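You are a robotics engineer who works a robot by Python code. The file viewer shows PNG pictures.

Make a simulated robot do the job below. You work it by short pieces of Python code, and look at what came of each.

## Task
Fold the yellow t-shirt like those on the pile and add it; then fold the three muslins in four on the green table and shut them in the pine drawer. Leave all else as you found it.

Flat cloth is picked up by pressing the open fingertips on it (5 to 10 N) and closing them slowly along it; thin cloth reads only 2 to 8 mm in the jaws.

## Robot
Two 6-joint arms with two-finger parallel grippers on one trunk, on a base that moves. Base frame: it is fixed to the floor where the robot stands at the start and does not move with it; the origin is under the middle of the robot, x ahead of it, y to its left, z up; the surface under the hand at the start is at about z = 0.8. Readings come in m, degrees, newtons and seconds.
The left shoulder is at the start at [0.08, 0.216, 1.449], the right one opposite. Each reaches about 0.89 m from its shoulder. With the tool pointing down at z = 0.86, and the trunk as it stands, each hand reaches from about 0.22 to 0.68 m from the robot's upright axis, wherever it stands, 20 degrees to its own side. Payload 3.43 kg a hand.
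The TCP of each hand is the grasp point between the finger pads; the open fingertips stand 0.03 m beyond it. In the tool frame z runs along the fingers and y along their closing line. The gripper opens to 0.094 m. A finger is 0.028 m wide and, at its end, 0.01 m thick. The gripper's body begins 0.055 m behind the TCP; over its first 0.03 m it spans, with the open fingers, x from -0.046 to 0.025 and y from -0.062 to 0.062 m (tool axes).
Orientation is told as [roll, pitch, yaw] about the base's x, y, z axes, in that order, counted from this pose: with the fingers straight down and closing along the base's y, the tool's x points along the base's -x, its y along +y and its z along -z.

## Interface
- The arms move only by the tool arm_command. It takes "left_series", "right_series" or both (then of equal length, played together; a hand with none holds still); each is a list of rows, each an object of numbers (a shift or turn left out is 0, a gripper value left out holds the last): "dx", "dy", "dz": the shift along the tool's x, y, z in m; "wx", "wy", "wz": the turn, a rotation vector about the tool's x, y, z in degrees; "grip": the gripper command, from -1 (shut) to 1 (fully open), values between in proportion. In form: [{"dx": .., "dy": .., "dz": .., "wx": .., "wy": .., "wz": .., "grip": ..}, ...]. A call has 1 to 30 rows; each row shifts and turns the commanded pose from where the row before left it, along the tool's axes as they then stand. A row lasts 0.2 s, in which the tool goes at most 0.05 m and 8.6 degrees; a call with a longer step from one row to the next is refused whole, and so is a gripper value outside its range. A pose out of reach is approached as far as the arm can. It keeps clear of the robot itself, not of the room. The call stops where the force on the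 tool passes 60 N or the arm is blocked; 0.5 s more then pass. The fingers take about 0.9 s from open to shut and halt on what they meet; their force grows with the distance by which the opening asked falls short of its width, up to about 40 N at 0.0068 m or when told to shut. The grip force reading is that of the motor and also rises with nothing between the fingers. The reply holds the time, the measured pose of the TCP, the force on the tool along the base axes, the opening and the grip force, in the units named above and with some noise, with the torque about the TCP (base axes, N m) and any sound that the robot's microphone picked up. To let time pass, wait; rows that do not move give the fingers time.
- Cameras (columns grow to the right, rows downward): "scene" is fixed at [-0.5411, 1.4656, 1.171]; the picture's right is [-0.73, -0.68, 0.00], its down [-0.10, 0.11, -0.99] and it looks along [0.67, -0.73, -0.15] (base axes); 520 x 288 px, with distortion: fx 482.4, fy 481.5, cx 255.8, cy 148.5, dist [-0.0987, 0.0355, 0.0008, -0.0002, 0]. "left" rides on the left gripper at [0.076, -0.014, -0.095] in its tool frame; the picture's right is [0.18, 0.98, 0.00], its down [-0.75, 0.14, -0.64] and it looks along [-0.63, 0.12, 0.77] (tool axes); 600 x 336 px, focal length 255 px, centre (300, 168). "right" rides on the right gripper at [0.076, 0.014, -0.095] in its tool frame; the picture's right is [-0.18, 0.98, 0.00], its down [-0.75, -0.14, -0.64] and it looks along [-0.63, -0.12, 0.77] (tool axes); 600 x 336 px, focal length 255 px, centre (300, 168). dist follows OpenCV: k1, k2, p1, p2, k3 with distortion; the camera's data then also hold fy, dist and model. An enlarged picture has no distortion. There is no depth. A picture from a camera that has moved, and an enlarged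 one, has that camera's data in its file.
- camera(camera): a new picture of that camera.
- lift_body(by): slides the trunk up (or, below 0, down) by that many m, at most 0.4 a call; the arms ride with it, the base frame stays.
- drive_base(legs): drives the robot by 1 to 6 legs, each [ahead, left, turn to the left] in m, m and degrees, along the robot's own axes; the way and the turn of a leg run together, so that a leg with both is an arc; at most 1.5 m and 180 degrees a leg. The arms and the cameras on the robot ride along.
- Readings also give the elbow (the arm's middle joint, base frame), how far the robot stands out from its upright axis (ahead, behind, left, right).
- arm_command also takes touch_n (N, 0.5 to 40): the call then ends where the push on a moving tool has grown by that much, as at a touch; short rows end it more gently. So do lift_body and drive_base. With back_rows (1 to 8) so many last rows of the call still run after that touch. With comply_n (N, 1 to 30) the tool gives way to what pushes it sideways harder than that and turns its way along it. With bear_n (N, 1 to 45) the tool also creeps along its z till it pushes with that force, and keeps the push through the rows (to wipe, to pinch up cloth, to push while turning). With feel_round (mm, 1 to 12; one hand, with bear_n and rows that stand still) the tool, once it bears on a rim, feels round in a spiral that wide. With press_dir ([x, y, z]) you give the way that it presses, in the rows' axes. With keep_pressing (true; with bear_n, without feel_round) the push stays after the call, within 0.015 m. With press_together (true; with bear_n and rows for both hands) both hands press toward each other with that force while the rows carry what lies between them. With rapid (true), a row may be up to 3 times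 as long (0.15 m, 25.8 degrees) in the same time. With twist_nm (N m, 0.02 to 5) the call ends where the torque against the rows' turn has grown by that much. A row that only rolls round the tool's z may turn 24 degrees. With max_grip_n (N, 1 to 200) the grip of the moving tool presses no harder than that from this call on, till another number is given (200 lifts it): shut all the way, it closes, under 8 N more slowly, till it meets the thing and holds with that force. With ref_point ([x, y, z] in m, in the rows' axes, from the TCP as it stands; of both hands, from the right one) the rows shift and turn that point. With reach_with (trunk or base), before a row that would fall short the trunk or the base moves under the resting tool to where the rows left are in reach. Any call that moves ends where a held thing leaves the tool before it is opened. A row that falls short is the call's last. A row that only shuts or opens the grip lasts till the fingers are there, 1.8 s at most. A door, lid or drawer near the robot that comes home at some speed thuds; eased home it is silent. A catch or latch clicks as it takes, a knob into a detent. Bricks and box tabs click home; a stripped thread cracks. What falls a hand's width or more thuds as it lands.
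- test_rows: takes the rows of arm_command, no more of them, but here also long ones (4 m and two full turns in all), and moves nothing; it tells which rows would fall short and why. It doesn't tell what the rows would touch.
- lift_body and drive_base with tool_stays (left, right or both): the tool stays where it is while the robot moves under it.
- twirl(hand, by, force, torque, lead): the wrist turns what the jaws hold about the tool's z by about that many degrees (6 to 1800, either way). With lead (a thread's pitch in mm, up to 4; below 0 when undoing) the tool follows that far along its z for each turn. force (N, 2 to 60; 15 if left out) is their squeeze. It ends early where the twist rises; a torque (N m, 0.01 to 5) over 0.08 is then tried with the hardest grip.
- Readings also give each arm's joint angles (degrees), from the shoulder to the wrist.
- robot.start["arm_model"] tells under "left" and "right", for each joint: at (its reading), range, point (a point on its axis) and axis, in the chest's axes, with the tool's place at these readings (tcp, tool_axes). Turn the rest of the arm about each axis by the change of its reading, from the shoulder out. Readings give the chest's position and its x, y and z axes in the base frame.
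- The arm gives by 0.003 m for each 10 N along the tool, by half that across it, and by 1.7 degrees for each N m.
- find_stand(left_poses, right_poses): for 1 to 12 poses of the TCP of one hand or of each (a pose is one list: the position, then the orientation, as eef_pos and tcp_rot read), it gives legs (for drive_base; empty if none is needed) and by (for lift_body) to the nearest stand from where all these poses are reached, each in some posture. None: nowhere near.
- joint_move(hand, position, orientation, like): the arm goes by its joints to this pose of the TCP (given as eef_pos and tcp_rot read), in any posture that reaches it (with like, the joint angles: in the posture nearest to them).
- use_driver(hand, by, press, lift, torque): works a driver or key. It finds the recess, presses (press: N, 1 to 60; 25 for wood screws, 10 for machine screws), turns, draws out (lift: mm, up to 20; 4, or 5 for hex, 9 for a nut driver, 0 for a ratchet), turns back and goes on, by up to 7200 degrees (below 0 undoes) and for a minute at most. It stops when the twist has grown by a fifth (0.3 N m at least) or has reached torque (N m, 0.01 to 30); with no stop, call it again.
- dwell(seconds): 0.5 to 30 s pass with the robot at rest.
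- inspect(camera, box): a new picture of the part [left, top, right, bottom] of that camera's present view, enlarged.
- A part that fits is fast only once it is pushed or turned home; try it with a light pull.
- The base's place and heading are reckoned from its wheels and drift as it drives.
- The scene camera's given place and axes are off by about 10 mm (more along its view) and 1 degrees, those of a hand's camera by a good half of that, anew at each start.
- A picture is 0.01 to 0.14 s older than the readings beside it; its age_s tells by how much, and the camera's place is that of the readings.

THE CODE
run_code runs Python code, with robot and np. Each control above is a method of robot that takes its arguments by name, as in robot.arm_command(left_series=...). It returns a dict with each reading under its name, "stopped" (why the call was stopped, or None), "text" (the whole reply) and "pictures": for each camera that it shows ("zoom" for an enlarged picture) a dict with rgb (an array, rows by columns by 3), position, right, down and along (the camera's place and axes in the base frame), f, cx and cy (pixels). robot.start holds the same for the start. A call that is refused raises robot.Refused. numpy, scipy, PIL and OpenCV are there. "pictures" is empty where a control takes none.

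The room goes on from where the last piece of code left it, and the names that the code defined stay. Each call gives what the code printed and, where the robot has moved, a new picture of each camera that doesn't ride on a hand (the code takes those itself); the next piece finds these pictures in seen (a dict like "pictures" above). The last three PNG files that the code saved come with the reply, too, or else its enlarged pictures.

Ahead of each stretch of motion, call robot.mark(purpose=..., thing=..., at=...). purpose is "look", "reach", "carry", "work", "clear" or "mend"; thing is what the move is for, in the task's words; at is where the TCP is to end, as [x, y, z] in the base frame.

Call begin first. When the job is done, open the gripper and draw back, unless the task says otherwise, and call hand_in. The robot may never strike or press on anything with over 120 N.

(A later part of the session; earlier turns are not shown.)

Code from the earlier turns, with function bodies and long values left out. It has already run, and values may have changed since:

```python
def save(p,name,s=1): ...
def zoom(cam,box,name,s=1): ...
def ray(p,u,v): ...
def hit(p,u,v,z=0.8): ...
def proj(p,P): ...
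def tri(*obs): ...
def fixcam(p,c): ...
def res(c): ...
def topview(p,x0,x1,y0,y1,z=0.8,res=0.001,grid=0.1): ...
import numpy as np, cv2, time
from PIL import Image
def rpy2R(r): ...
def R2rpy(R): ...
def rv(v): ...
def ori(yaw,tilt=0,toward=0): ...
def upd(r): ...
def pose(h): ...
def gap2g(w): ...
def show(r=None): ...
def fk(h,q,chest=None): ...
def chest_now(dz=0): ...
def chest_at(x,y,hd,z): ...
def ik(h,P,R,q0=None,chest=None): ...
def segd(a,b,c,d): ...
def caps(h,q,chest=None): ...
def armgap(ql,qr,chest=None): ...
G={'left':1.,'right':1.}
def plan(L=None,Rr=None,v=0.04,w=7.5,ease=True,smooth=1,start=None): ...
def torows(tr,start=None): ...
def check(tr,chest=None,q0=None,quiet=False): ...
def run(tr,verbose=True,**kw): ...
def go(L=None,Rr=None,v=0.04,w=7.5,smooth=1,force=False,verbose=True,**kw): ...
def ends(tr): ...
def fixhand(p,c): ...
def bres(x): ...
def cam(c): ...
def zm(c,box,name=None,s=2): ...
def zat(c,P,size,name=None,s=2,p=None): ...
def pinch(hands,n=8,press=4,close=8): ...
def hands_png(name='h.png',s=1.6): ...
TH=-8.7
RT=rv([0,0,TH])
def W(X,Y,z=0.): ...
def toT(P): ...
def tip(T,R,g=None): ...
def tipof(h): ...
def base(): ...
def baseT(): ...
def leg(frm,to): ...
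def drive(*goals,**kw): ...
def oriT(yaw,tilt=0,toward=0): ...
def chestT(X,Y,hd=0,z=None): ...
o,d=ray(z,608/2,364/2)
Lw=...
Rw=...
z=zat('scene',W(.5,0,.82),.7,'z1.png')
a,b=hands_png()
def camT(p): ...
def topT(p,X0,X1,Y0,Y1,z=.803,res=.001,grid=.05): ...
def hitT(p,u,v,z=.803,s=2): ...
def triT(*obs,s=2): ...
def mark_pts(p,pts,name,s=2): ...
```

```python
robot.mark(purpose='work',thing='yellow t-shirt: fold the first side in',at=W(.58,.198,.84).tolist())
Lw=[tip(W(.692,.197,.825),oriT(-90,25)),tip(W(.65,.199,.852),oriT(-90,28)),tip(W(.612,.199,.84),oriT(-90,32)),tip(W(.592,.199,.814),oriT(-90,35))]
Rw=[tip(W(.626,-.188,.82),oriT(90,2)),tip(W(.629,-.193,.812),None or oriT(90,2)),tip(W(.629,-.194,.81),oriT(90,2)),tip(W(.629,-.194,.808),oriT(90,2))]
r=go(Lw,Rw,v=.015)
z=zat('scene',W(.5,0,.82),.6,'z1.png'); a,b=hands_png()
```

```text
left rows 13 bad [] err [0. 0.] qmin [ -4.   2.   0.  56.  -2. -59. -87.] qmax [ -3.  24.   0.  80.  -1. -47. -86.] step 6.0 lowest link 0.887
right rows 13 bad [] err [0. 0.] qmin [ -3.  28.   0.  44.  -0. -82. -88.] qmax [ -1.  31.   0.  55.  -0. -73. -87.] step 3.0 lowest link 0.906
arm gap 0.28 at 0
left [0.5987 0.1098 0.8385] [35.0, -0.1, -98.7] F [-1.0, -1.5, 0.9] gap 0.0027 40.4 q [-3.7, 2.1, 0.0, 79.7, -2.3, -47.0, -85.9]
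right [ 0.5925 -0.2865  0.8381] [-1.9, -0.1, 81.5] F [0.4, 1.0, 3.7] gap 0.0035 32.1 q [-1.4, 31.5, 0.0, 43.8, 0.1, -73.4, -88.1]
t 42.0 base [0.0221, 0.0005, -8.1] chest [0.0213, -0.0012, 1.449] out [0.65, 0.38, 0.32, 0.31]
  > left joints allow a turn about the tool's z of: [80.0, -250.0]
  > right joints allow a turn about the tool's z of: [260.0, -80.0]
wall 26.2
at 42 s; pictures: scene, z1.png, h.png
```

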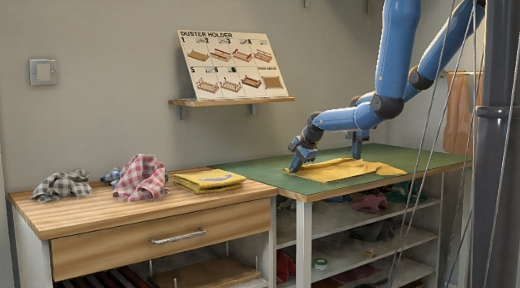

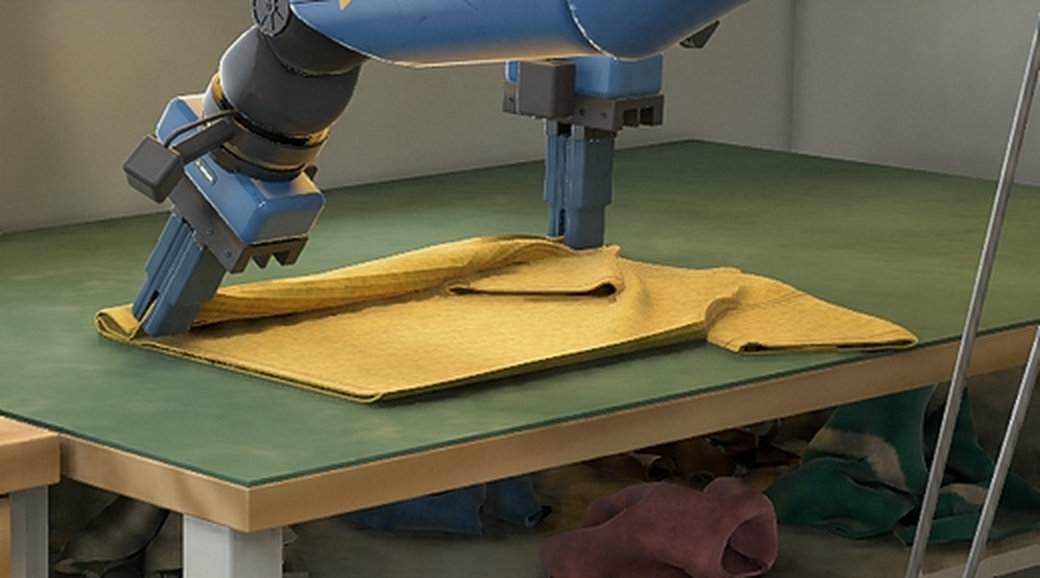

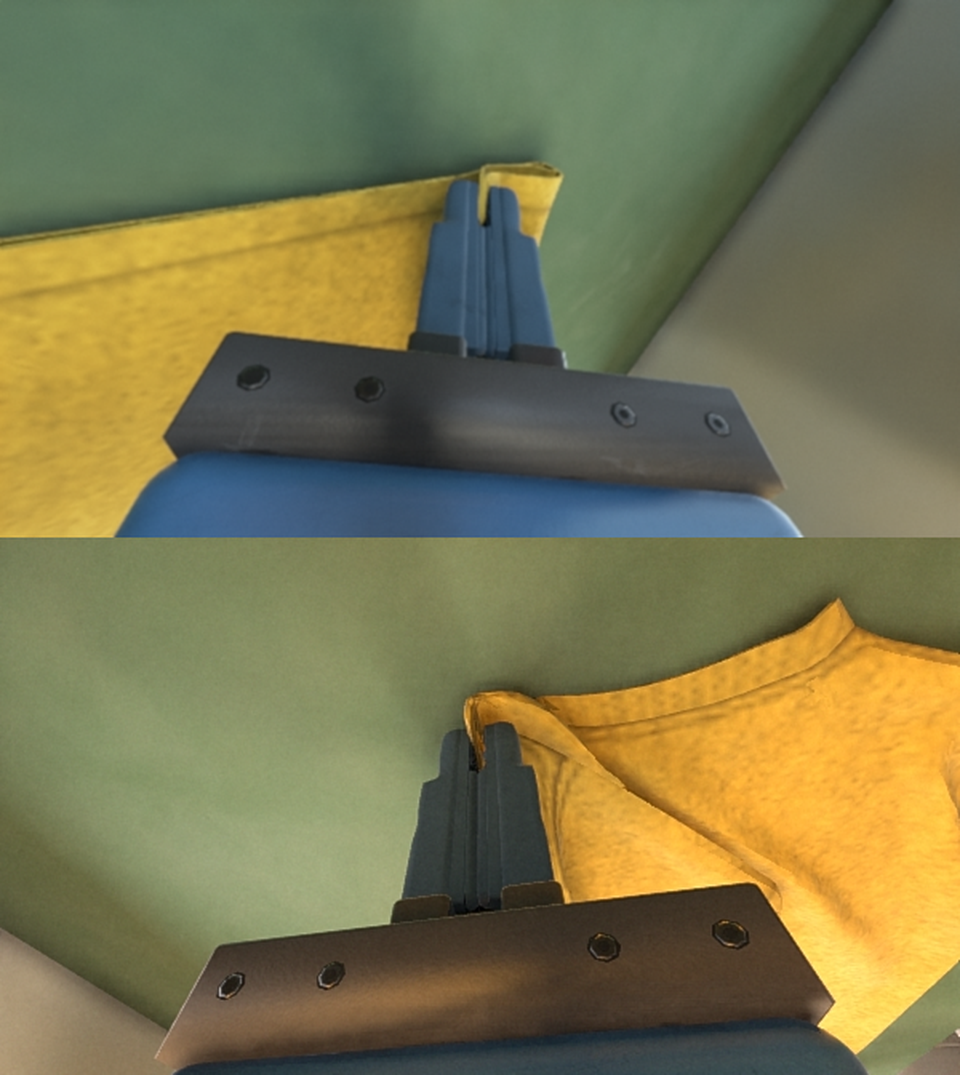

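```python
robot.mark(purpose='clear',thing='yellow t-shirt',at=W(.55,.2,.9).tolist())
Lw=[tip(W(.592,.199,.821),oriT(-90,35),gap2g(.02)),tip(W(.565,.199,.85),oriT(-90,35),gap2g(.025)),tip(W(.52,.20,.92),oriT(-90,20),gap2g(.04)),tip(W(.42,.205,.94),oriT(-90,5),gap2g(.06))]
Rw=[tip(W(.639,-.194,.812),oriT(90,2),gap2g(.022)),tip(W(.645,-.194,.85),oriT(90,8),gap2g(.025)),tip(W(.56,-.19,.92),oriT(90,8),gap2g(.04)),tip(W(.42,-.18,.94),oriT(85,5),gap2g(.06))]
r=go(Lw,Rw,v=[.003,.02,.04,.04])
z=zat('scene',W(.5,0,.82),.6,'z1.png'); a,b=hands_png()
Image.fromarray(np.hstack([topT(a,.25,.72,-.3,.3,z=.806),topT(b,.25,.72,-.3,.3,z=.806)])).save('t1.png')
```

```text
left rows 13 bad [] err [0. 0.] qmin [  -4.   -7.    0.   80.   -2. -108.  -88.] qmax [ -3.   2.   0. 120.  -0. -47. -86.] step 10.0 lowest link 0.889
right rows 13 bad [] err [0. 0.] qmin [  -6.   -7.    0.   42.   -1. -108.  -88.] qmax [ -1.  33.   0. 120.   0. -73. -79.] step 12.0 lowest link 0.907
arm gap 0.285 at 12
left [0.4442 0.1401 0.97  ] [5.3, 0.0, -98.9] F [-0.7, -1.0, 0.1] gap 0.0585 0.0 q [-3.1, -6.9, 0.0, 119.8, -0.2, -107.6, -87.9]
right [ 0.3849 -0.2397  0.9695] [-5.1, -0.2, 76.2] F [-0.1, -0.4, -0.7] gap 0.0585 0.1 q [-6.1, -7.5, 0.0, 120.3, -0.9, -107.8, -78.4]
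t 45.0 base [0.0221, 0.0005, -8.1] chest [0.0218, -0.0014, 1.449] out [0.44, 0.38, 0.32, 0.31]
  > left joints allow a turn about the tool's z of: [80.0, -260.0]
  > right joints allow a turn about the tool's z of: [250.0, -90.0]
wall 14.7
at 45 s; pictures: scene, z1.png, h.png, t1.png
```

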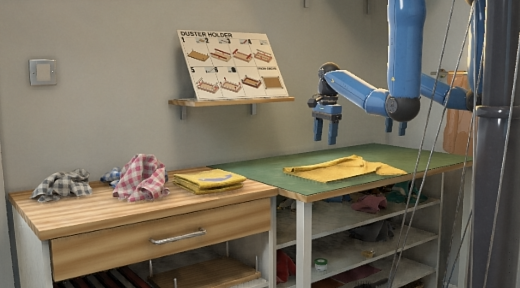

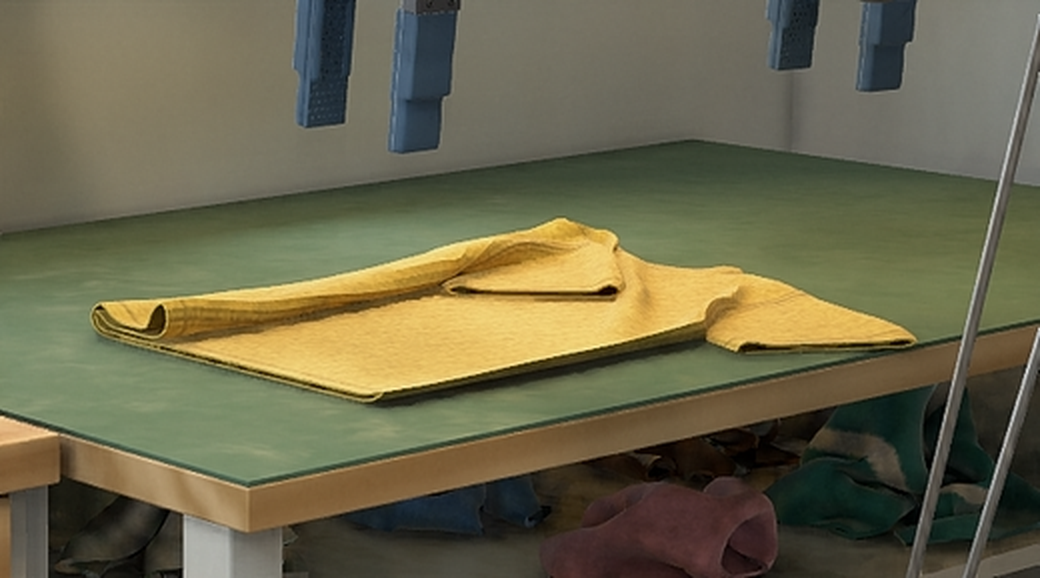

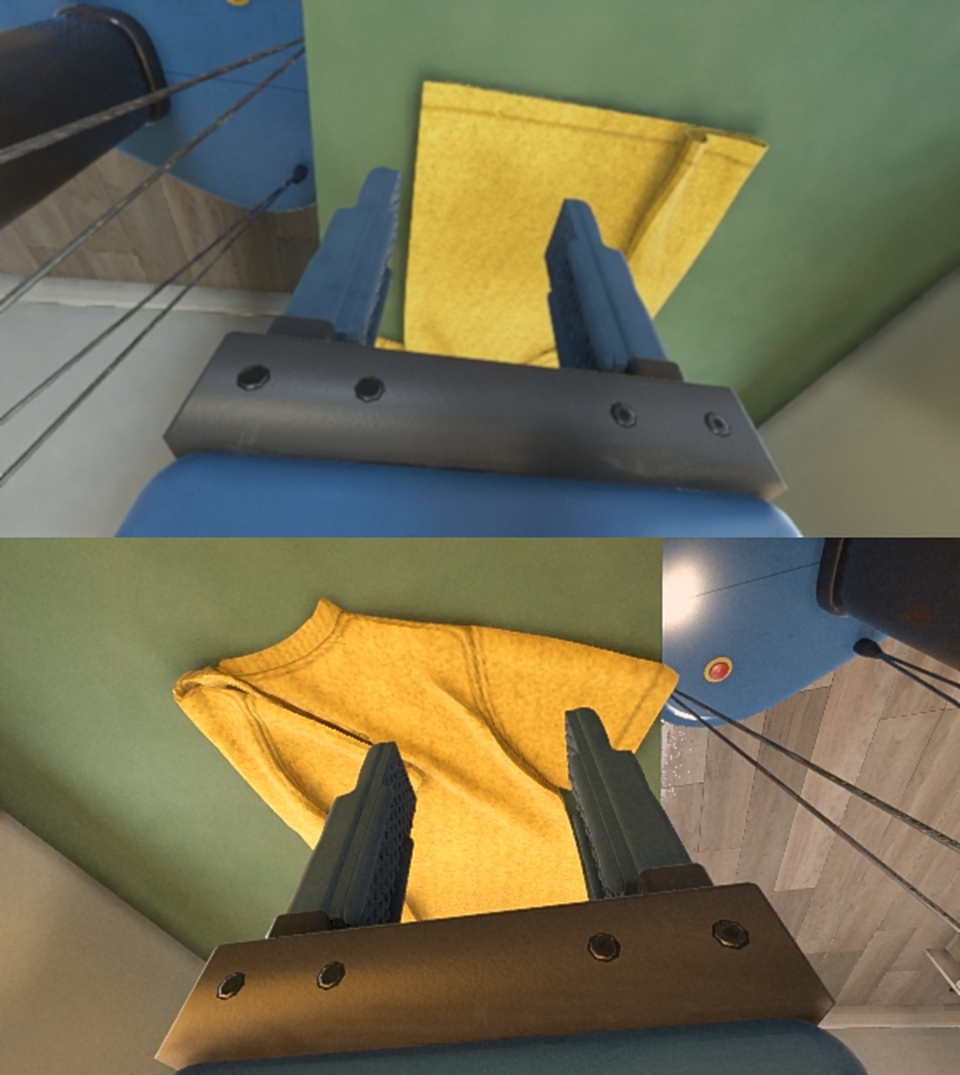

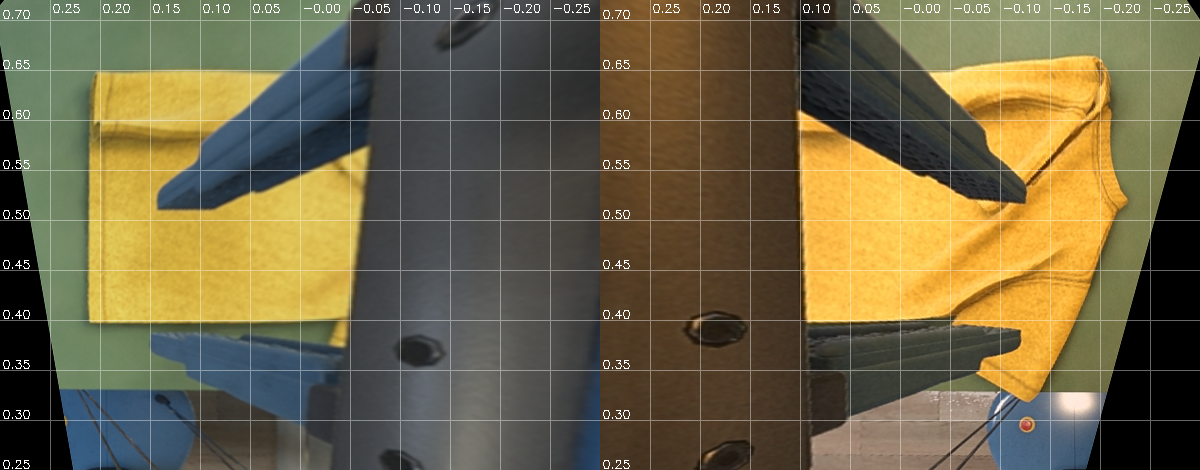

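```python
def scoop(spec,n=6,press=3,close=5):
    """spec: hand -> sign of the tool's y on which the finger that stays put stands (0: both close alike)"""
    ser={}
    for h,sg in spec.items():
        w0=(G[h]+1)/2*.094; rows=[dict(grip=G[h]) for _ in range(press)]
        for i in range(close+1):
            g=gap2g(w0*(1-(i+1)/close)) if i<close-1 else -1.
            rows.append(dict(grip=g,dy=float(sg*(w0-.003)/2/close) if i>0 else 0.))
        ser[h+'_series']=rows; G[h]=-1.
    r=upd(robot.arm_command(bear_n=n,**ser)); show(r)
    if r['stopped'] and 'held thing' in r['stopped']:
        r=upd(robot.arm_command(**{k:[dict(grip=-1.)] for k in ser})); show(r)
    return r
def side(R,dT): return float(np.sign(R[:,1]@W(dT[0],dT[1])))
robot.mark(purpose='reach',thing='yellow t-shirt, other hem corner and sleeve',at=W(.404,.195,.835).tolist())
RL=oriT(-90,4); RR=oriT(62.5,3,-27.5)
Lw=[tip(W(.404,.195,.84),RL,gap2g(.04)),tip(W(.404,.195,.807),RL)]
Rw=[tip(W(.3316,-.1274,.84),RR,gap2g(.045)),tip(W(.3316,-.1274,.807),RR)]
r=go(Lw,Rw,v=[.04,.018])
hands_png('h0.png')
robot.mark(purpose='work',thing='yellow t-shirt: pinch the second side',at=W(.423,.195,.833).tolist())
r=scoop({'left':side(RL,(1,0)),'right':side(RR,(1,0))})
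zm('left',[170,60,390,183],'z2.png'); zm('right',[190,60,410,183],'z3.png');
```

```text
left rows 7 bad [] err [0. 0.] qmin [  -5.  -10.    0.   99.   -0. -103.  -87.] qmax [ -4.  -8.   0. 116.  -0. -85. -85.] step 4.0 lowest link 0.905
right rows 7 bad [] err [0. 0.] qmin [ -22.  -19.    0.  106.   -2. -104.  -69.] qmax [-10. -11.   0. 119.  -1. -85. -40.] step 10.0 lowest link 0.905
arm gap 0.215 at 4
left [0.4261 0.1323 0.8365] [3.4, 0.0, -98.6] F [-2.0, -0.6, -0.2] gap 0.0413 0.0 q [-5.2, -9.9, 0.0, 98.6, -0.3, -85.2, -85.4]
right [ 0.3079 -0.175   0.8364] [-2.8, 0.1, 53.8] F [-0.4, 0.5, -0.3] gap 0.0456 0.1 q [-22.1, -18.4, 0.0, 105.6, -2.2, -85.5, -39.6]
t 46.8 base [0.0221, 0.0005, -8.1] chest [0.0217, -0.0015, 1.449] out [0.43, 0.38, 0.32, 0.31]
  > left joints allow a turn about the tool's z of: [80.0, -250.0]
  > right joints allow a turn about the tool's z of: [210.0, -130.0]
wall 5.7
left [0.4439 0.1295 0.8321] [3.6, 0.2, -98.7] F [-3.2, -0.1, 3.7] gap 0.0023 40.1 q [-5.2, -6.9, 0.0, 94.8, -0.5, -84.4, -85.5]
right [ 0.3236 -0.1871  0.8322] [-2.7, -0.1, 53.9] F [-5.1, 3.1, 5.1] gap 0.0031 38.9 q [-18.2, -16.2, 0.0, 103.1, -1.9, -85.0, -43.6]
t 49.5 base [0.0221, 0.0005, -8.1] chest [0.0203, -0.0009, 1.449] out [0.44, 0.38, 0.32, 0.31]
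  > left joints allow a turn about the tool's z of: [80.0, -250.0]
  > right joints allow a turn about the tool's z of: [210.0, -120.0]
at 50 s; pictures: scene, h0.png, z2.png, z3.png
```

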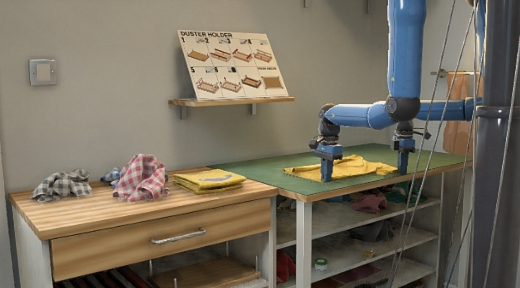

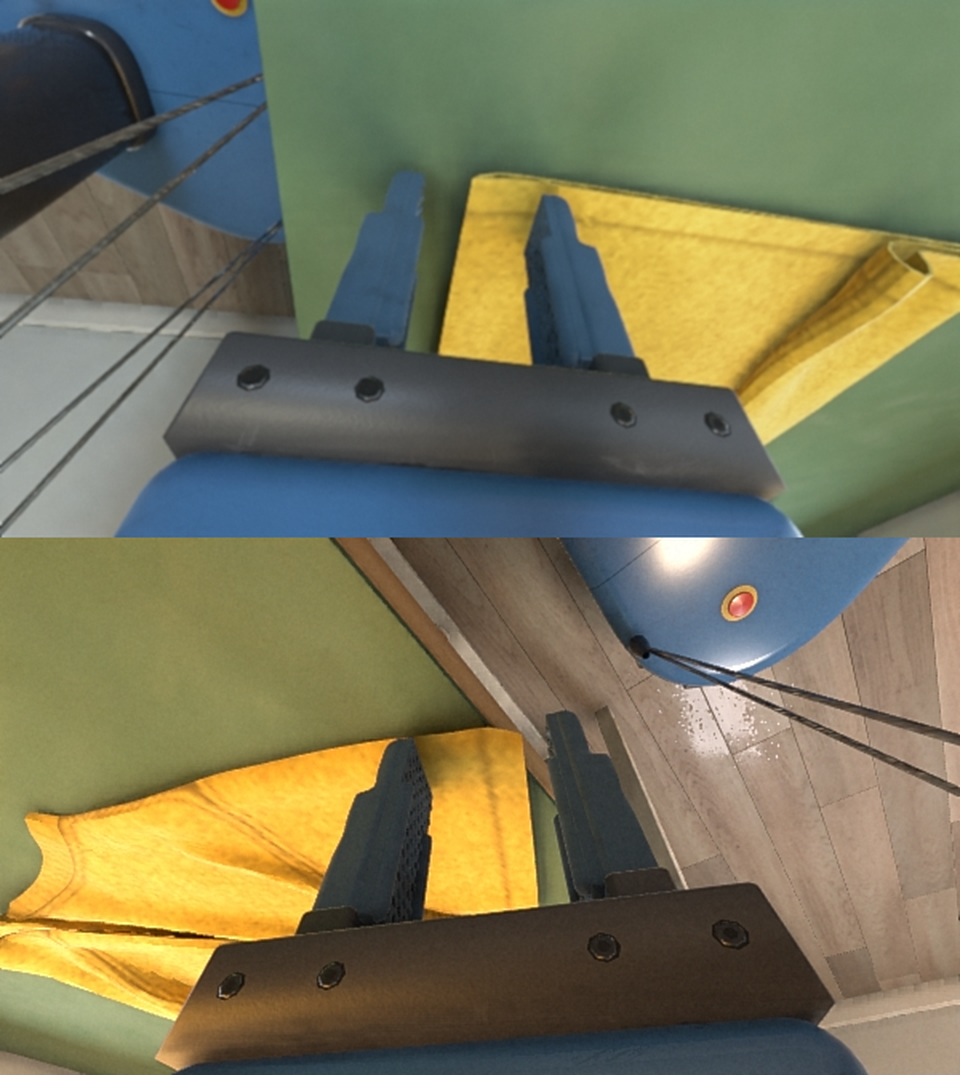

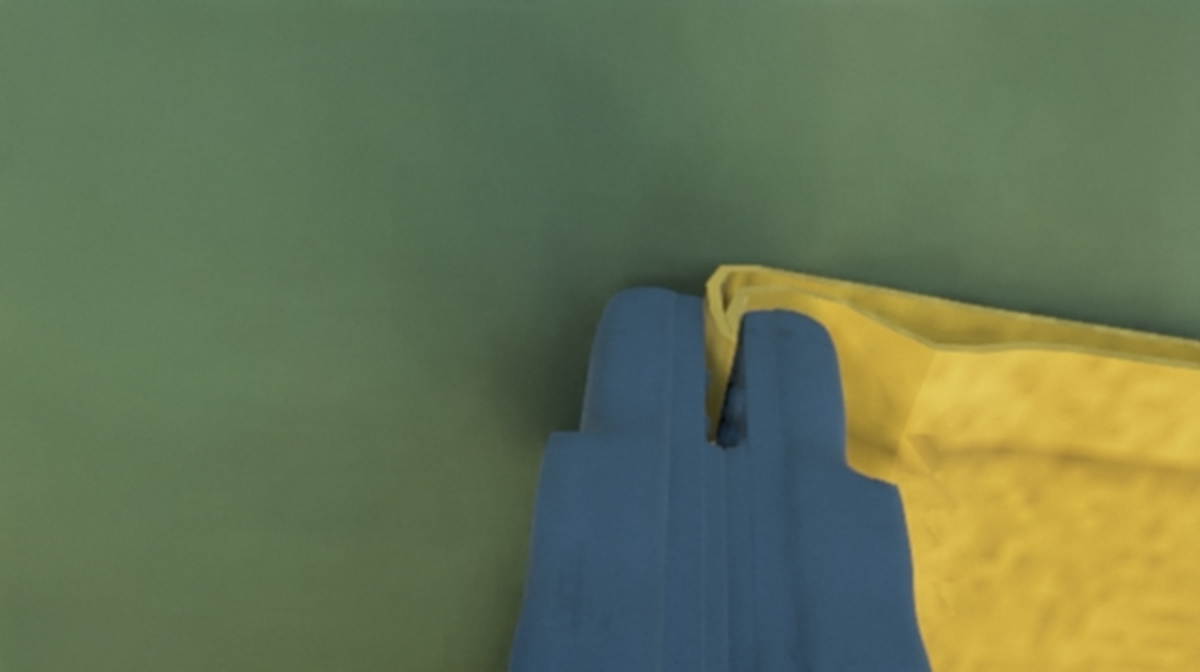

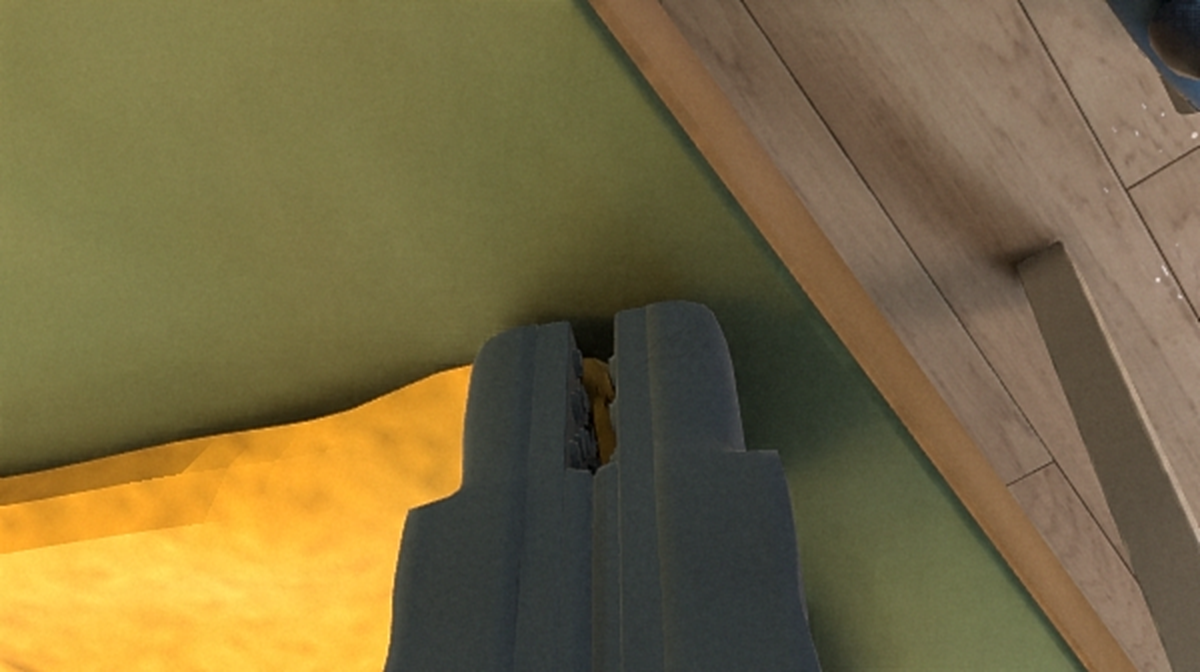

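```python
print(toT(tipof('left')),toT(tipof('right')))
robot.mark(purpose='work',thing='yellow t-shirt: fold the second side in',at=W(.54,.196,.845).tolist())
Lw=[];Rw=[]
for a_,tl,tr_,yw in((30,8,8,68),(60,5,10,78),(90,0,8,88),(120,-6,4,98),(150,-12,0,106),(180,-15,-2,110)):
    c_,s_=np.cos(np.radians(a_)),np.sin(np.radians(a_)); f=a_/180
    Lw.append(tip(W(.473-.061*c_,.196,.803+.011*f+.050*s_),oriT(-90,tl)))
    Rw.append(tip(W(.478-.143*c_,-.138+.008*f,.803+.022*f+.118*s_),oriT(yw,tr_)))
r=go(Lw,Rw,v=.025)
z=zat('scene',W(.55,0,.82),.55,'z1.png'); a,b=hands_png()
```

```text
[0.4211 0.1953 0.8022] [ 0.3495 -0.1366  0.8022]
left rows 18 bad [] err [0. 0.] qmin [  -5.   -9.    0.   52.   -1. -100.  -87.] qmax [ -3.  26.   0. 102.   1. -84. -85.] step 6.0 lowest link 0.907
right rows 18 bad [] err [0. 0.] qmin [ -18.  -19.    0.   43.   -3. -103. -101.] qmax [ -8.  34.   0. 118.   0. -79. -46.] step 10.0 lowest link 0.923
arm gap 0.225 at 17
left [0.5655 0.1119 0.8417] [-14.9, 0.1, -98.4] F [-0.9, -0.2, 1.1] gap 0.0023 40.5 q [-3.2, 26.1, 0.0, 52.4, 0.6, -93.3, -87.2]
right [ 0.5961 -0.224   0.8533] [1.6, -0.7, 101.2] F [0.1, -0.5, -0.4] gap 0.0031 38.7 q [-8.1, 33.5, 0.0, 43.2, 0.3, -78.4, -101.1]
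t 53.7 base [0.0221, 0.0005, -8.1] chest [0.0216, -0.0016, 1.449] out [0.66, 0.38, 0.32, 0.31]
  > left joints allow a turn about the tool's z of: [80.0, -260.0]
  > right joints allow a turn about the tool's z of: [270.0, -70.0]
wall 37.4
at 54 s; pictures: scene, z1.png, h.png
```

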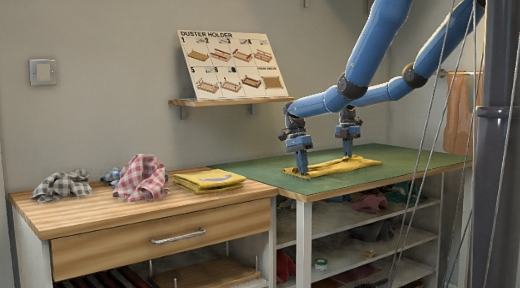

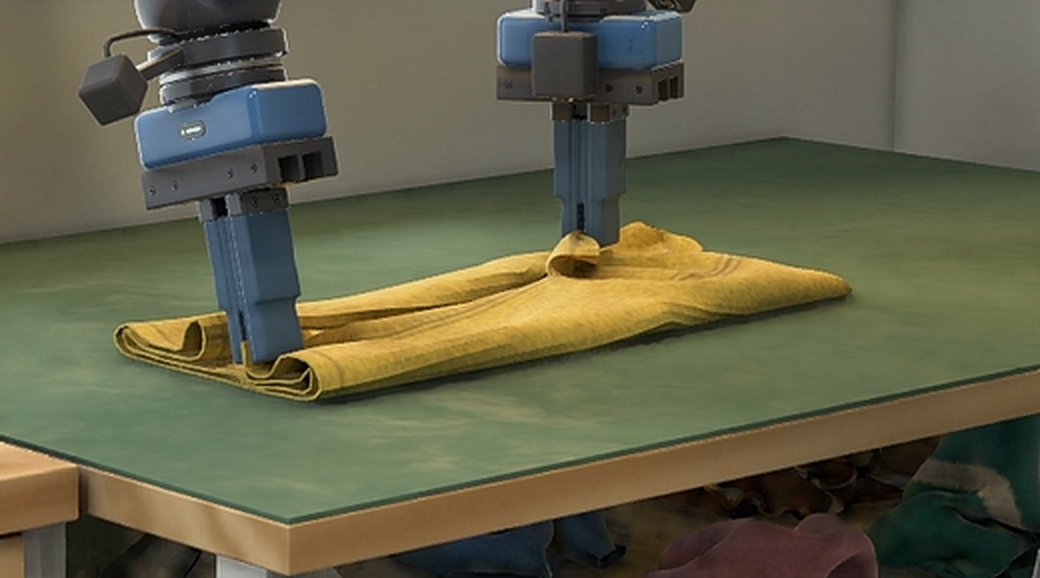

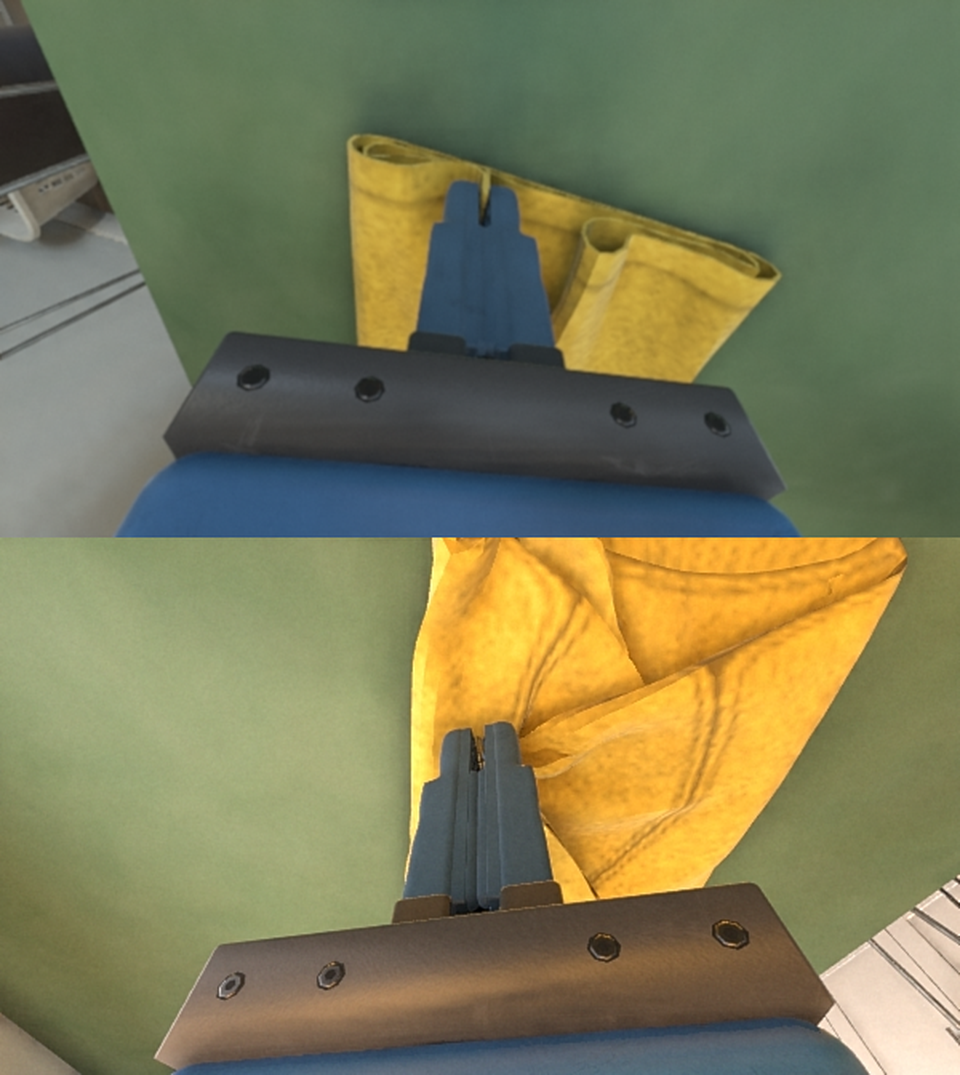

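```python
Image.fromarray(np.hstack([topT(a,.42,.72,-.3,.3,z=.808),topT(b,.42,.72,-.3,.3,z=.808)])).save('t1.png')
print('near hem',triT((a,348/1.6*2,148/1.6*2),(z,320,385)),'far hem',triT((a,779/1.6*2,274/1.6*2),(z,114,335)))
print('near edge',[hitT(z,u,v,.801) for u,v in((318,401),(500,362),(620,338),(700,315),(848,296))])
print([hitT(b,u,v-537.6,.808,1.6) for u,v in((906,560),(820,710),(745,830),(708,880),(432,545),(414,660),(410,830))])
```

```text
near hem (array([0.4809, 0.2072, 0.8096]), array([0.002, 0.002])) far hem (array([0.6399, 0.2072, 0.8089]), array([0.0005, 0.0005]))
near edge [array([0.4803, 0.2112, 0.801 ]), array([0.4898, 0.076 , 0.801 ]), array([ 0.4934, -0.0174,  0.801 ]), array([ 0.5091, -0.0983,  0.801 ]), array([ 0.4939, -0.2038,  0.801 ])]
[array([ 0.5053, -0.2111,  0.808 ]), array([ 0.497 , -0.1618,  0.808 ]), array([ 0.4894, -0.0989,  0.808 ]), array([ 0.4881, -0.0614,  0.808 ]), array([ 0.6485, -0.1929,  0.808 ]), array([ 0.6519, -0.1584,  0.808 ]), array([ 0.6494, -0.078 ,  0.808 ])]
at 54 s; pictures: t1.png
```

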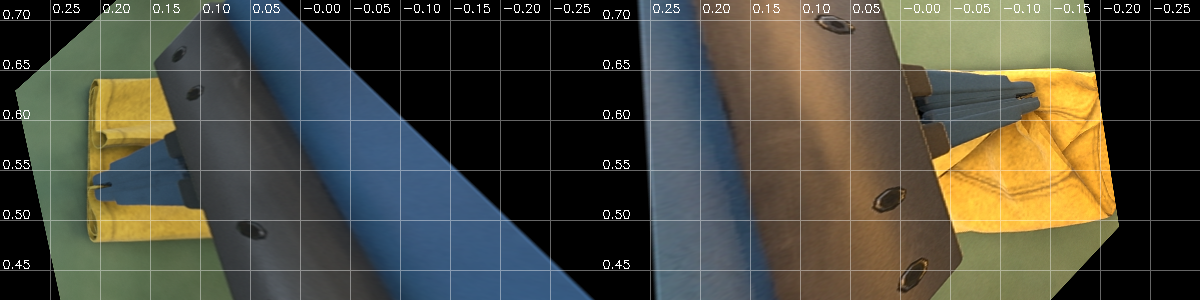

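```python
robot.mark(purpose='work',thing='yellow t-shirt: widen the second fold to the pile',at=W(.525,.196,.845).tolist())
Lw=[tip(W(.505,.196,.842),oriT(-90,-10)),tip(W(.488,.196,.852),oriT(-90,-8)),tip(W(.505,.196,.835),oriT(-90,-12)),tip(W(.52,.196,.814),oriT(-90,-15))]
Rw=[tip(W(.565,-.134,.885),oriT(102,2)),tip(W(.51,-.138,.915),oriT(96,4)),tip(W(.555,-.136,.875),oriT(102,-2)),tip(W(.592,-.134,.824),oriT(106,-8))]
r=go(Lw,Rw,v=.025)
z=zat('scene',W(.55,0,.82),.55,'z1.png'); a,b=hands_png()
Image.fromarray(np.hstack([topT(a,.42,.72,-.3,.3,z=.808),topT(b,.42,.72,-.3,.3,z=.808)])).save('t1.png')
```

```text
left rows 13 bad [] err [0. 0.] qmin [  -4.   12.    0.   58.    0. -102.  -87.] qmax [ -3.  23.   0.  81.   1. -95. -87.] step 6.0 lowest link 0.907
right rows 13 bad [] err [0. 0.] qmin [ -10.   10.    0.   45.   -1. -101.  -99.] qmax [ -8.  32.   0.  95.   1. -85. -87.] step 11.0 lowest link 0.921
arm gap 0.228 at 0
left [0.5518 0.114  0.8434] [-15.1, -0.3, -98.8] F [0.5, -1.9, 1.1] gap 0.0023 40.3 q [-3.2, 23.1, 0.0, 57.5, 0.9, -95.6, -87.6]
right [ 0.5693 -0.2227  0.8539] [7.6, -2.2, 97.2] F [-1.2, -0.1, 1.2] gap 0.0031 38.7 q [-7.9, 32.3, 0.0, 45.1, 1.2, -85.2, -97.6]
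t 56.9 base [0.022, 0.0005, -8.1] chest [0.0214, -0.0015, 1.449] out [0.65, 0.38, 0.32, 0.31]
  > left joints allow a turn about the tool's z of: [80.0, -260.0]
  > right joints allow a turn about the tool's z of: [270.0, -70.0]
wall 23.6
at 57 s; pictures: scene, z1.png, h.png, t1.png
```

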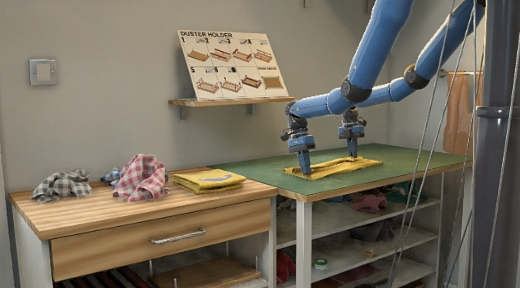

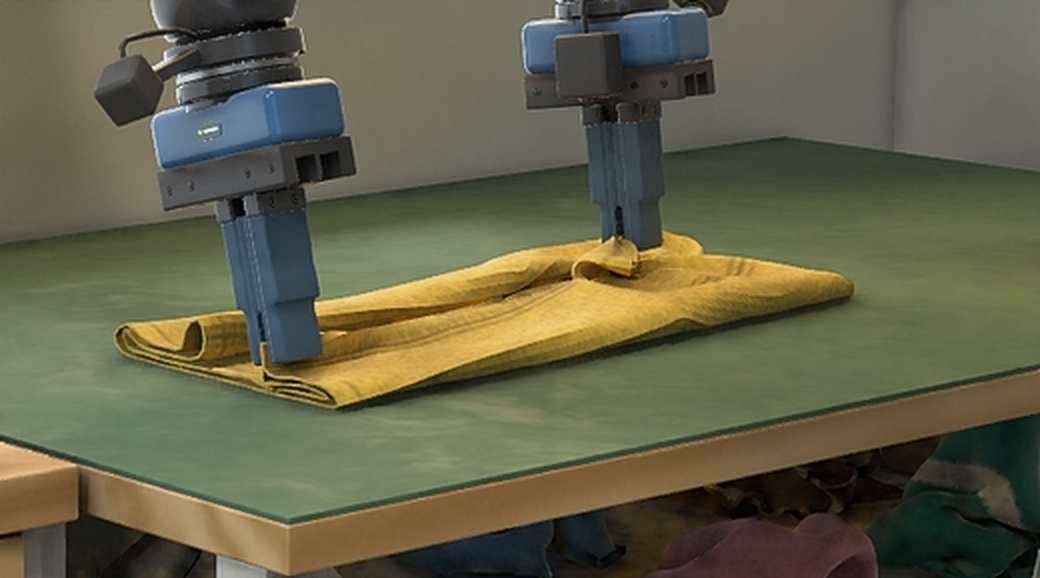

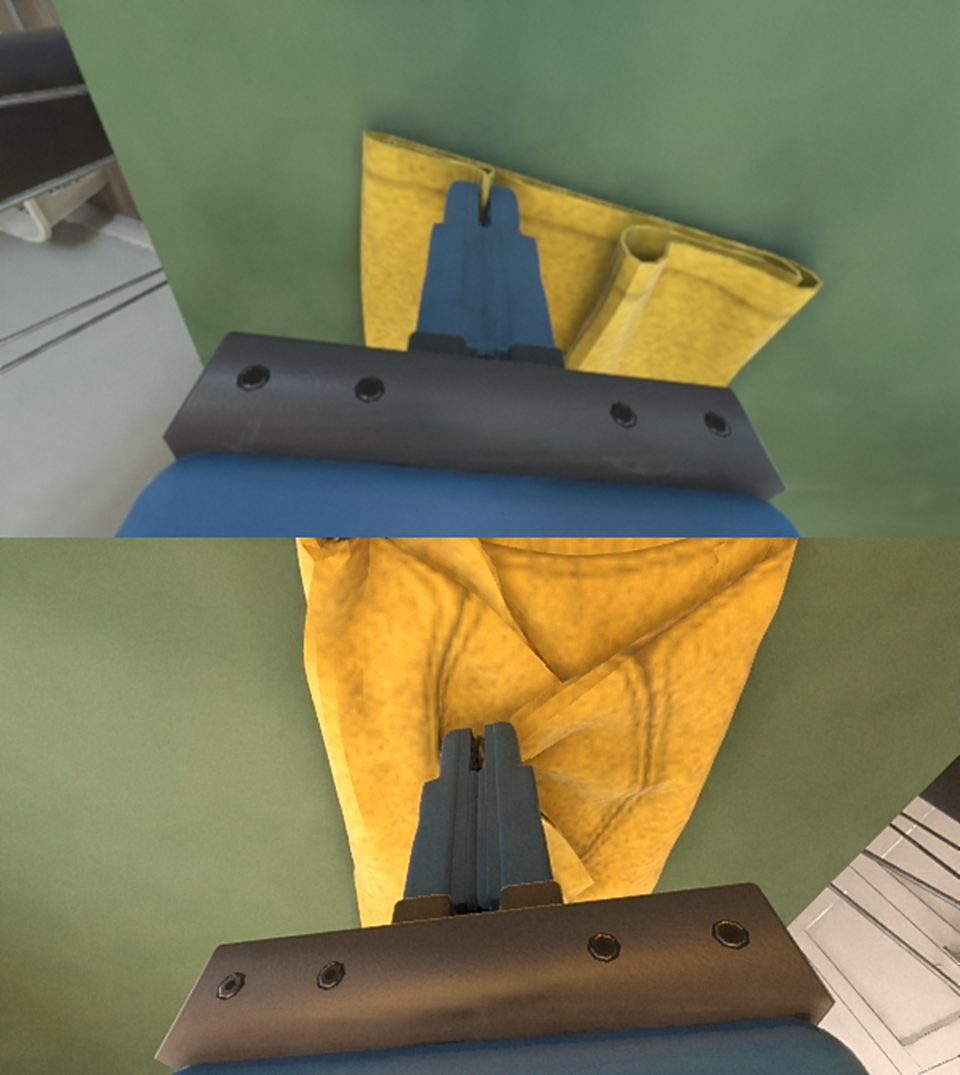

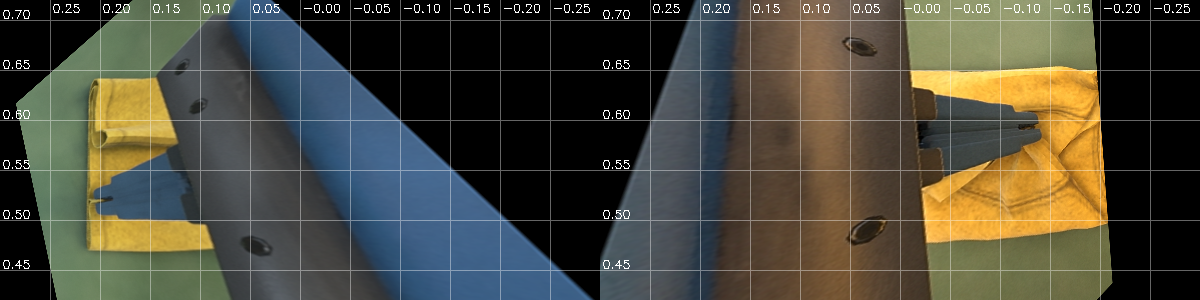

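```python
PS=cam('scene')
for u,v in((1320,600),(1312,706),(1305,810),(832,745),(832,690)):
    o,d=ray(PS,u/3,v/3); o=toT(o);d=toT(d); print([(o+d*(Y-o[1])/d[1]).round(3) for Y in ((-.6,-.64) if u>1000 else (.3,.34))])
def halfpath(tl_end=15,tr_end=-30,yr0=172,yr1=158,n=6):
    Lw=[];Rw=[]
    for a_ in np.linspace(0,180,n+1):
        c_,s_=np.cos(np.radians(a_)),np.sin(np.radians(a_)); f=a_/180
        Y=.001+.187*c_; zz=.805+.02*f+.15*s_
        Lw.append(tip(W(.483+.022*f,Y,zz),oriT(0,6+(tl_end-6)*f+10*s_,-90)))
        Rw.append(tip(W(.629+.008*f,Y,zz),oriT(yr0+(yr1-yr0)*f,6+(tr_end-6)*f-10*s_,-90)))
    return Lw,Rw
def evalstand(ch,Lw,Rw,ql=None,qr=None):
    ql=[0,20,0,70,0,-90,0] if ql is None else ql; qr=[-20,30,0,50,0,-80,-130] if qr is None else qr; e=0;g=[];Q=[]
    for l,r_ in zip(Lw,Rw):
        ql,a,b=ik('left',l[0],l[1],ql,ch); qr,c,d=ik('right',r_[0],r_[1],qr,ch); e=max(e,a,c,b,d); g.append(armgap(ql,qr,ch)); Q.append(np.r_[ql,qr])
    Q=np.array(Q); return round(e,1),np.round(g,3),Q[:,[3,10]].min(0).round(),Q[:,[5,12]].min(0).round(),Q[:,13].min().round()
Lw,Rw=halfpath()
for hd in(10,20,30):
  for Y in(-.1,-.05,0):
    for zz in(1.37,1.31):
      print(hd,Y,zz,evalstand(chestT(.02,Y,hd,zz),Lw,Rw))
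```

```text
[array([ 0.467, -0.6  ,  0.588]), array([ 0.492, -0.64 ,  0.577])]
[array([ 0.471, -0.6  ,  0.415]), array([ 0.496, -0.64 ,  0.4  ])]
[array([ 0.472, -0.6  ,  0.241]), array([ 0.497, -0.64 ,  0.222])]
[array([0.56 , 0.3  , 0.539]), array([0.511, 0.34 , 0.563])]
[array([0.56, 0.3 , 0.61]), array([0.51 , 0.34 , 0.631])]
10 -0.1 1.37 (np.float64(55.0), array([0.008, 0.035, 0.075, 0.111, 0.126, 0.116, 0.091]), array([70.,  3.]), array([-114.,  -90.]), np.float64(-171.0))
10 -0.1 1.31 (np.float64(63.0), array([0.009, 0.048, 0.088, 0.124, 0.124, 0.109, 0.098]), array([79.,  3.]), array([-114.,  -97.]), np.float64(-171.0))
10 -0.05 1.37 (np.float64(33.5), array([0.006, 0.045, 0.05 , 0.051, 0.048, 0.043, 0.046]), array([61., 12.]), array([-114., -109.]), np.float64(-163.0))
10 -0.05 1.31 (np.float64(20.3), array([0.005, 0.05 , 0.056, 0.056, 0.042, 0.031, 0.037]), array([72., 12.]), array([-114., -114.]), np.float64(-157.0))
10 0 1.37 (np.float64(18.4), array([0.004, 0.041, 0.049, 0.047, 0.036, 0.032, 0.046]), array([49., 12.]), array([-114., -111.]), np.float64(-168.0))
10 0 1.31 (np.float64(17.2), array([0.003, 0.049, 0.052, 0.043, 0.028, 0.019, 0.028]), array([62., 12.]), array([-114., -114.]), np.float64(-162.0))
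20 -0.1 1.37 (np.float64(31.4), array([0.011, 0.045, 0.049, 0.051, 0.051, 0.045, 0.046]), array([57., 12.]), array([-114., -110.]), np.float64(-159.0))
20 -0.1 1.31 (np.float64(20.2), array([0.011, 0.047, 0.053, 0.054, 0.048, 0.034, 0.038]), array([68., 12.]), array([-114., -114.]), np.float64(-153.0))
20 -0.05 1.37 (np.float64(15.4), array([0.009, 0.045, 0.048, 0.05 , 0.04 , 0.033, 0.045]), array([46., 12.]), array([-114., -113.]), np.float64(-164.0))
20 -0.05 1.31 (np.float64(17.3), array([0.009, 0.047, 0.052, 0.05 , 0.035, 0.021, 0.027]), array([59., 12.]), array([-114., -114.]), np.float64(-159.0))
20 0 1.37 (np.float64(1.5), array([0.008, 0.041, 0.047, 0.039, 0.026, 0.022, 0.037]), array([26., 12.]), array([-114., -114.]), np.float64(-170.0))
20 0 1.31 (np.float64(14.1), array([-0.004,  0.045,  0.041,  0.036,  0.021,  0.007,  0.017]), array([47., 43.]), array([-114., -114.]), np.float64(-164.0))
30 -0.1 1.37 (np.float64(13.4), array([0.014, 0.045, 0.048, 0.05 , 0.044, 0.035, 0.045]), array([41., 13.]), array([-114., -113.]), np.float64(-161.0))
30 -0.1 1.31 (np.float64(16.3), array([0.013, 0.045, 0.048, 0.049, 0.041, 0.024, 0.028]), array([56., 12.]), array([-114., -114.]), np.float64(-155.0))
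30 -0.05 1.37 (np.float64(2.5), array([0.01 , 0.045, 0.048, 0.044, 0.03 , 0.022, 0.035]), array([18., 23.]), array([-113., -114.]), np.float64(-167.0))
30 -0.05 1.31 (np.float64(14.4), array([0.002, 0.045, 0.045, 0.041, 0.028, 0.009, 0.016]), array([45., 46.]), array([-114., -114.]), np.float64(-161.0))
30 0 1.37 (np.float64(12.0), array([-0.004,  0.04 ,  0.039,  0.03 ,  0.015,  0.009,  0.025]), array([13., 47.]), array([-111., -114.]), np.float64(-171.0))
30 0 1.31 (np.float64(18.4), array([-0.006,  0.03 ,  0.031,  0.028,  0.013, -0.005,  0.006]), array([22., 61.]), array([-114., -114.]), np.float64(-167.0))
at 57 s; pictures: none, as the robot has not moved
```

```python
def lean(R,deg,toward): a=np.radians(toward+TH); return rv(np.array([np.sin(a),-np.cos(a),0])*deg)@R
def halfpath(tl_end=0,tr_end=-20,yr0=172,yr1=160,n=6,ap=5):
    Lw=[];Rw=[]
    for a_ in np.linspace(0,180,n+1):
        c_,s_=np.cos(np.radians(a_)),np.sin(np.radians(a_)); f=a_/180
        Y=.001+.187*c_; zz=.805+.02*f+.15*s_
        Lw.append(tip(W(.483+.022*f,Y,zz),lean(oriT(0,6+(tl_end-6)*f+10*s_,-90),ap+10*s_,0)))
        Rw.append(tip(W(.629+.008*f,Y,zz),oriT(yr0+(yr1-yr0)*f,6+(tr_end-6)*f-5*s_,-90)))
    return Lw,Rw
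Lw,Rw=halfpath()
for X in(.09,.13):
 for hd in(20,30):
  for Y in(-.15,-.1,-.05):
    for zz in(1.449,1.40):
      print(X,hd,Y,zz,evalstand(chestT(X,Y,hd,zz),Lw,Rw))
```

```text
0.09 20 -0.15 1.449 (np.float64(73.9), array([0.027, 0.055, 0.094, 0.126, 0.119, 0.103, 0.079]), array([65.,  3.]), array([-99., -87.]), np.float64(-171.0))
0.09 20 -0.15 1.4 (np.float64(83.0), array([0.032, 0.062, 0.102, 0.121, 0.107, 0.089, 0.076]), array([75.,  3.]), array([-108.,  -95.]), np.float64(-169.0))
0.09 20 -0.1 1.449 (np.float64(33.6), array([ 0.034,  0.062,  0.069,  0.054,  0.035,  0.018, -0.015]), array([55., 12.]), array([ -97., -105.]), np.float64(-160.0))
0.09 20 -0.1 1.4 (np.float64(18.4), array([ 0.038,  0.062,  0.064,  0.043,  0.021,  0.016, -0.015]), array([67., 12.]), array([-106., -113.]), np.float64(-156.0))
0.09 20 -0.05 1.449 (np.float64(16.4), array([ 0.037,  0.062,  0.064,  0.041,  0.021, -0.004, -0.033]), array([40., 12.]), array([ -96., -107.]), np.float64(-166.0))
0.09 20 -0.05 1.4 (np.float64(2.4), array([ 0.037,  0.061,  0.05 ,  0.028,  0.004, -0.003, -0.033]), array([56., 12.]), array([-104., -114.]), np.float64(-163.0))
0.09 30 -0.15 1.449 (np.float64(33.6), array([ 0.036,  0.062,  0.069,  0.061,  0.042,  0.028, -0.007]), array([54., 12.]), array([ -98., -105.]), np.float64(-156.0))
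0.09 30 -0.15 1.4 (np.float64(18.5), array([ 0.043,  0.062,  0.069,  0.05 ,  0.029,  0.02 , -0.006]), array([66., 12.]), array([-106., -113.]), np.float64(-153.0))
0.09 30 -0.1 1.449 (np.float64(15.6), array([ 0.041,  0.062,  0.069,  0.048,  0.027,  0.007, -0.026]), array([42., 12.]), array([ -96., -107.]), np.float64(-163.0))
0.09 30 -0.1 1.4 (np.float64(1.7), array([ 0.042,  0.062,  0.057,  0.036,  0.011,  0.006, -0.025]), array([57., 12.]), array([-105., -114.]), np.float64(-160.0))
0.09 30 -0.05 1.449 (np.float64(1.4), array([ 0.04 ,  0.061,  0.057,  0.033,  0.011, -0.016, -0.046]), array([13., 17.]), array([ -95., -110.]), np.float64(-170.0))
0.09 30 -0.05 1.4 (np.float64(5.0), array([ 0.029,  0.061,  0.044,  0.02 , -0.007, -0.017, -0.046]), array([43., 46.]), array([-103., -114.]), np.float64(-167.0))
0.13 20 -0.15 1.449 (np.float64(87.0), array([0.034, 0.062, 0.103, 0.132, 0.125, 0.11 , 0.091]), array([74.,  3.]), array([-100.,  -90.]), np.float64(-171.0))
0.13 20 -0.15 1.4 (np.float64(26.0), array([0.04 , 0.062, 0.069, 0.059, 0.038, 0.028, 0.006]), array([83., 12.]), array([-109., -112.]), np.float64(-149.0))
0.13 20 -0.1 1.449 (np.float64(22.4), array([ 0.041,  0.062,  0.069,  0.056,  0.036,  0.02 , -0.015]), array([65., 13.]), array([ -98., -106.]), np.float64(-159.0))
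0.13 20 -0.1 1.4 (np.float64(8.1), array([ 0.043,  0.062,  0.065,  0.045,  0.022,  0.014, -0.014]), array([75., 12.]), array([-107., -114.]), np.float64(-156.0))
0.13 20 -0.05 1.449 (np.float64(5.5), array([ 0.044,  0.062,  0.065,  0.043,  0.02 , -0.003, -0.036]), array([53., 12.]), array([ -96., -109.]), np.float64(-166.0))
0.13 20 -0.05 1.4 (np.float64(3.8), array([ 0.035,  0.062,  0.052,  0.031,  0.004, -0.004, -0.034]), array([66., 38.]), array([-105., -114.]), np.float64(-163.0))
0.13 30 -0.15 1.449 (np.float64(23.3), array([ 0.042,  0.062,  0.069,  0.065,  0.044,  0.031, -0.006]), array([65., 12.]), array([ -99., -106.]), np.float64(-155.0))
0.13 30 -0.15 1.4 (np.float64(9.0), array([ 0.047,  0.062,  0.069,  0.054,  0.032,  0.02 , -0.004]), array([76., 12.]), array([-108., -114.]), np.float64(-152.0))
0.13 30 -0.1 1.449 (np.float64(5.6), array([ 0.047,  0.062,  0.069,  0.051,  0.029,  0.008, -0.027]), array([56., 12.]), array([ -98., -108.]), np.float64(-163.0))
0.13 30 -0.1 1.4 (np.float64(3.5), array([ 0.04 ,  0.062,  0.06 ,  0.04 ,  0.013,  0.005, -0.026]), array([67., 38.]), array([-106., -114.]), np.float64(-160.0))
0.13 30 -0.05 1.449 (np.float64(0.0), array([ 0.037,  0.062,  0.06 ,  0.036,  0.011, -0.017, -0.051]), array([42., 41.]), array([ -96., -110.]), np.float64(-171.0))
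0.13 30 -0.05 1.4 (np.float64(6.2), array([ 0.033,  0.062,  0.047,  0.024, -0.006, -0.019, -0.049]), array([57., 57.]), array([-105., -114.]), np.float64(-168.0))
at 57 s; pictures: none, as the robot has not moved
```

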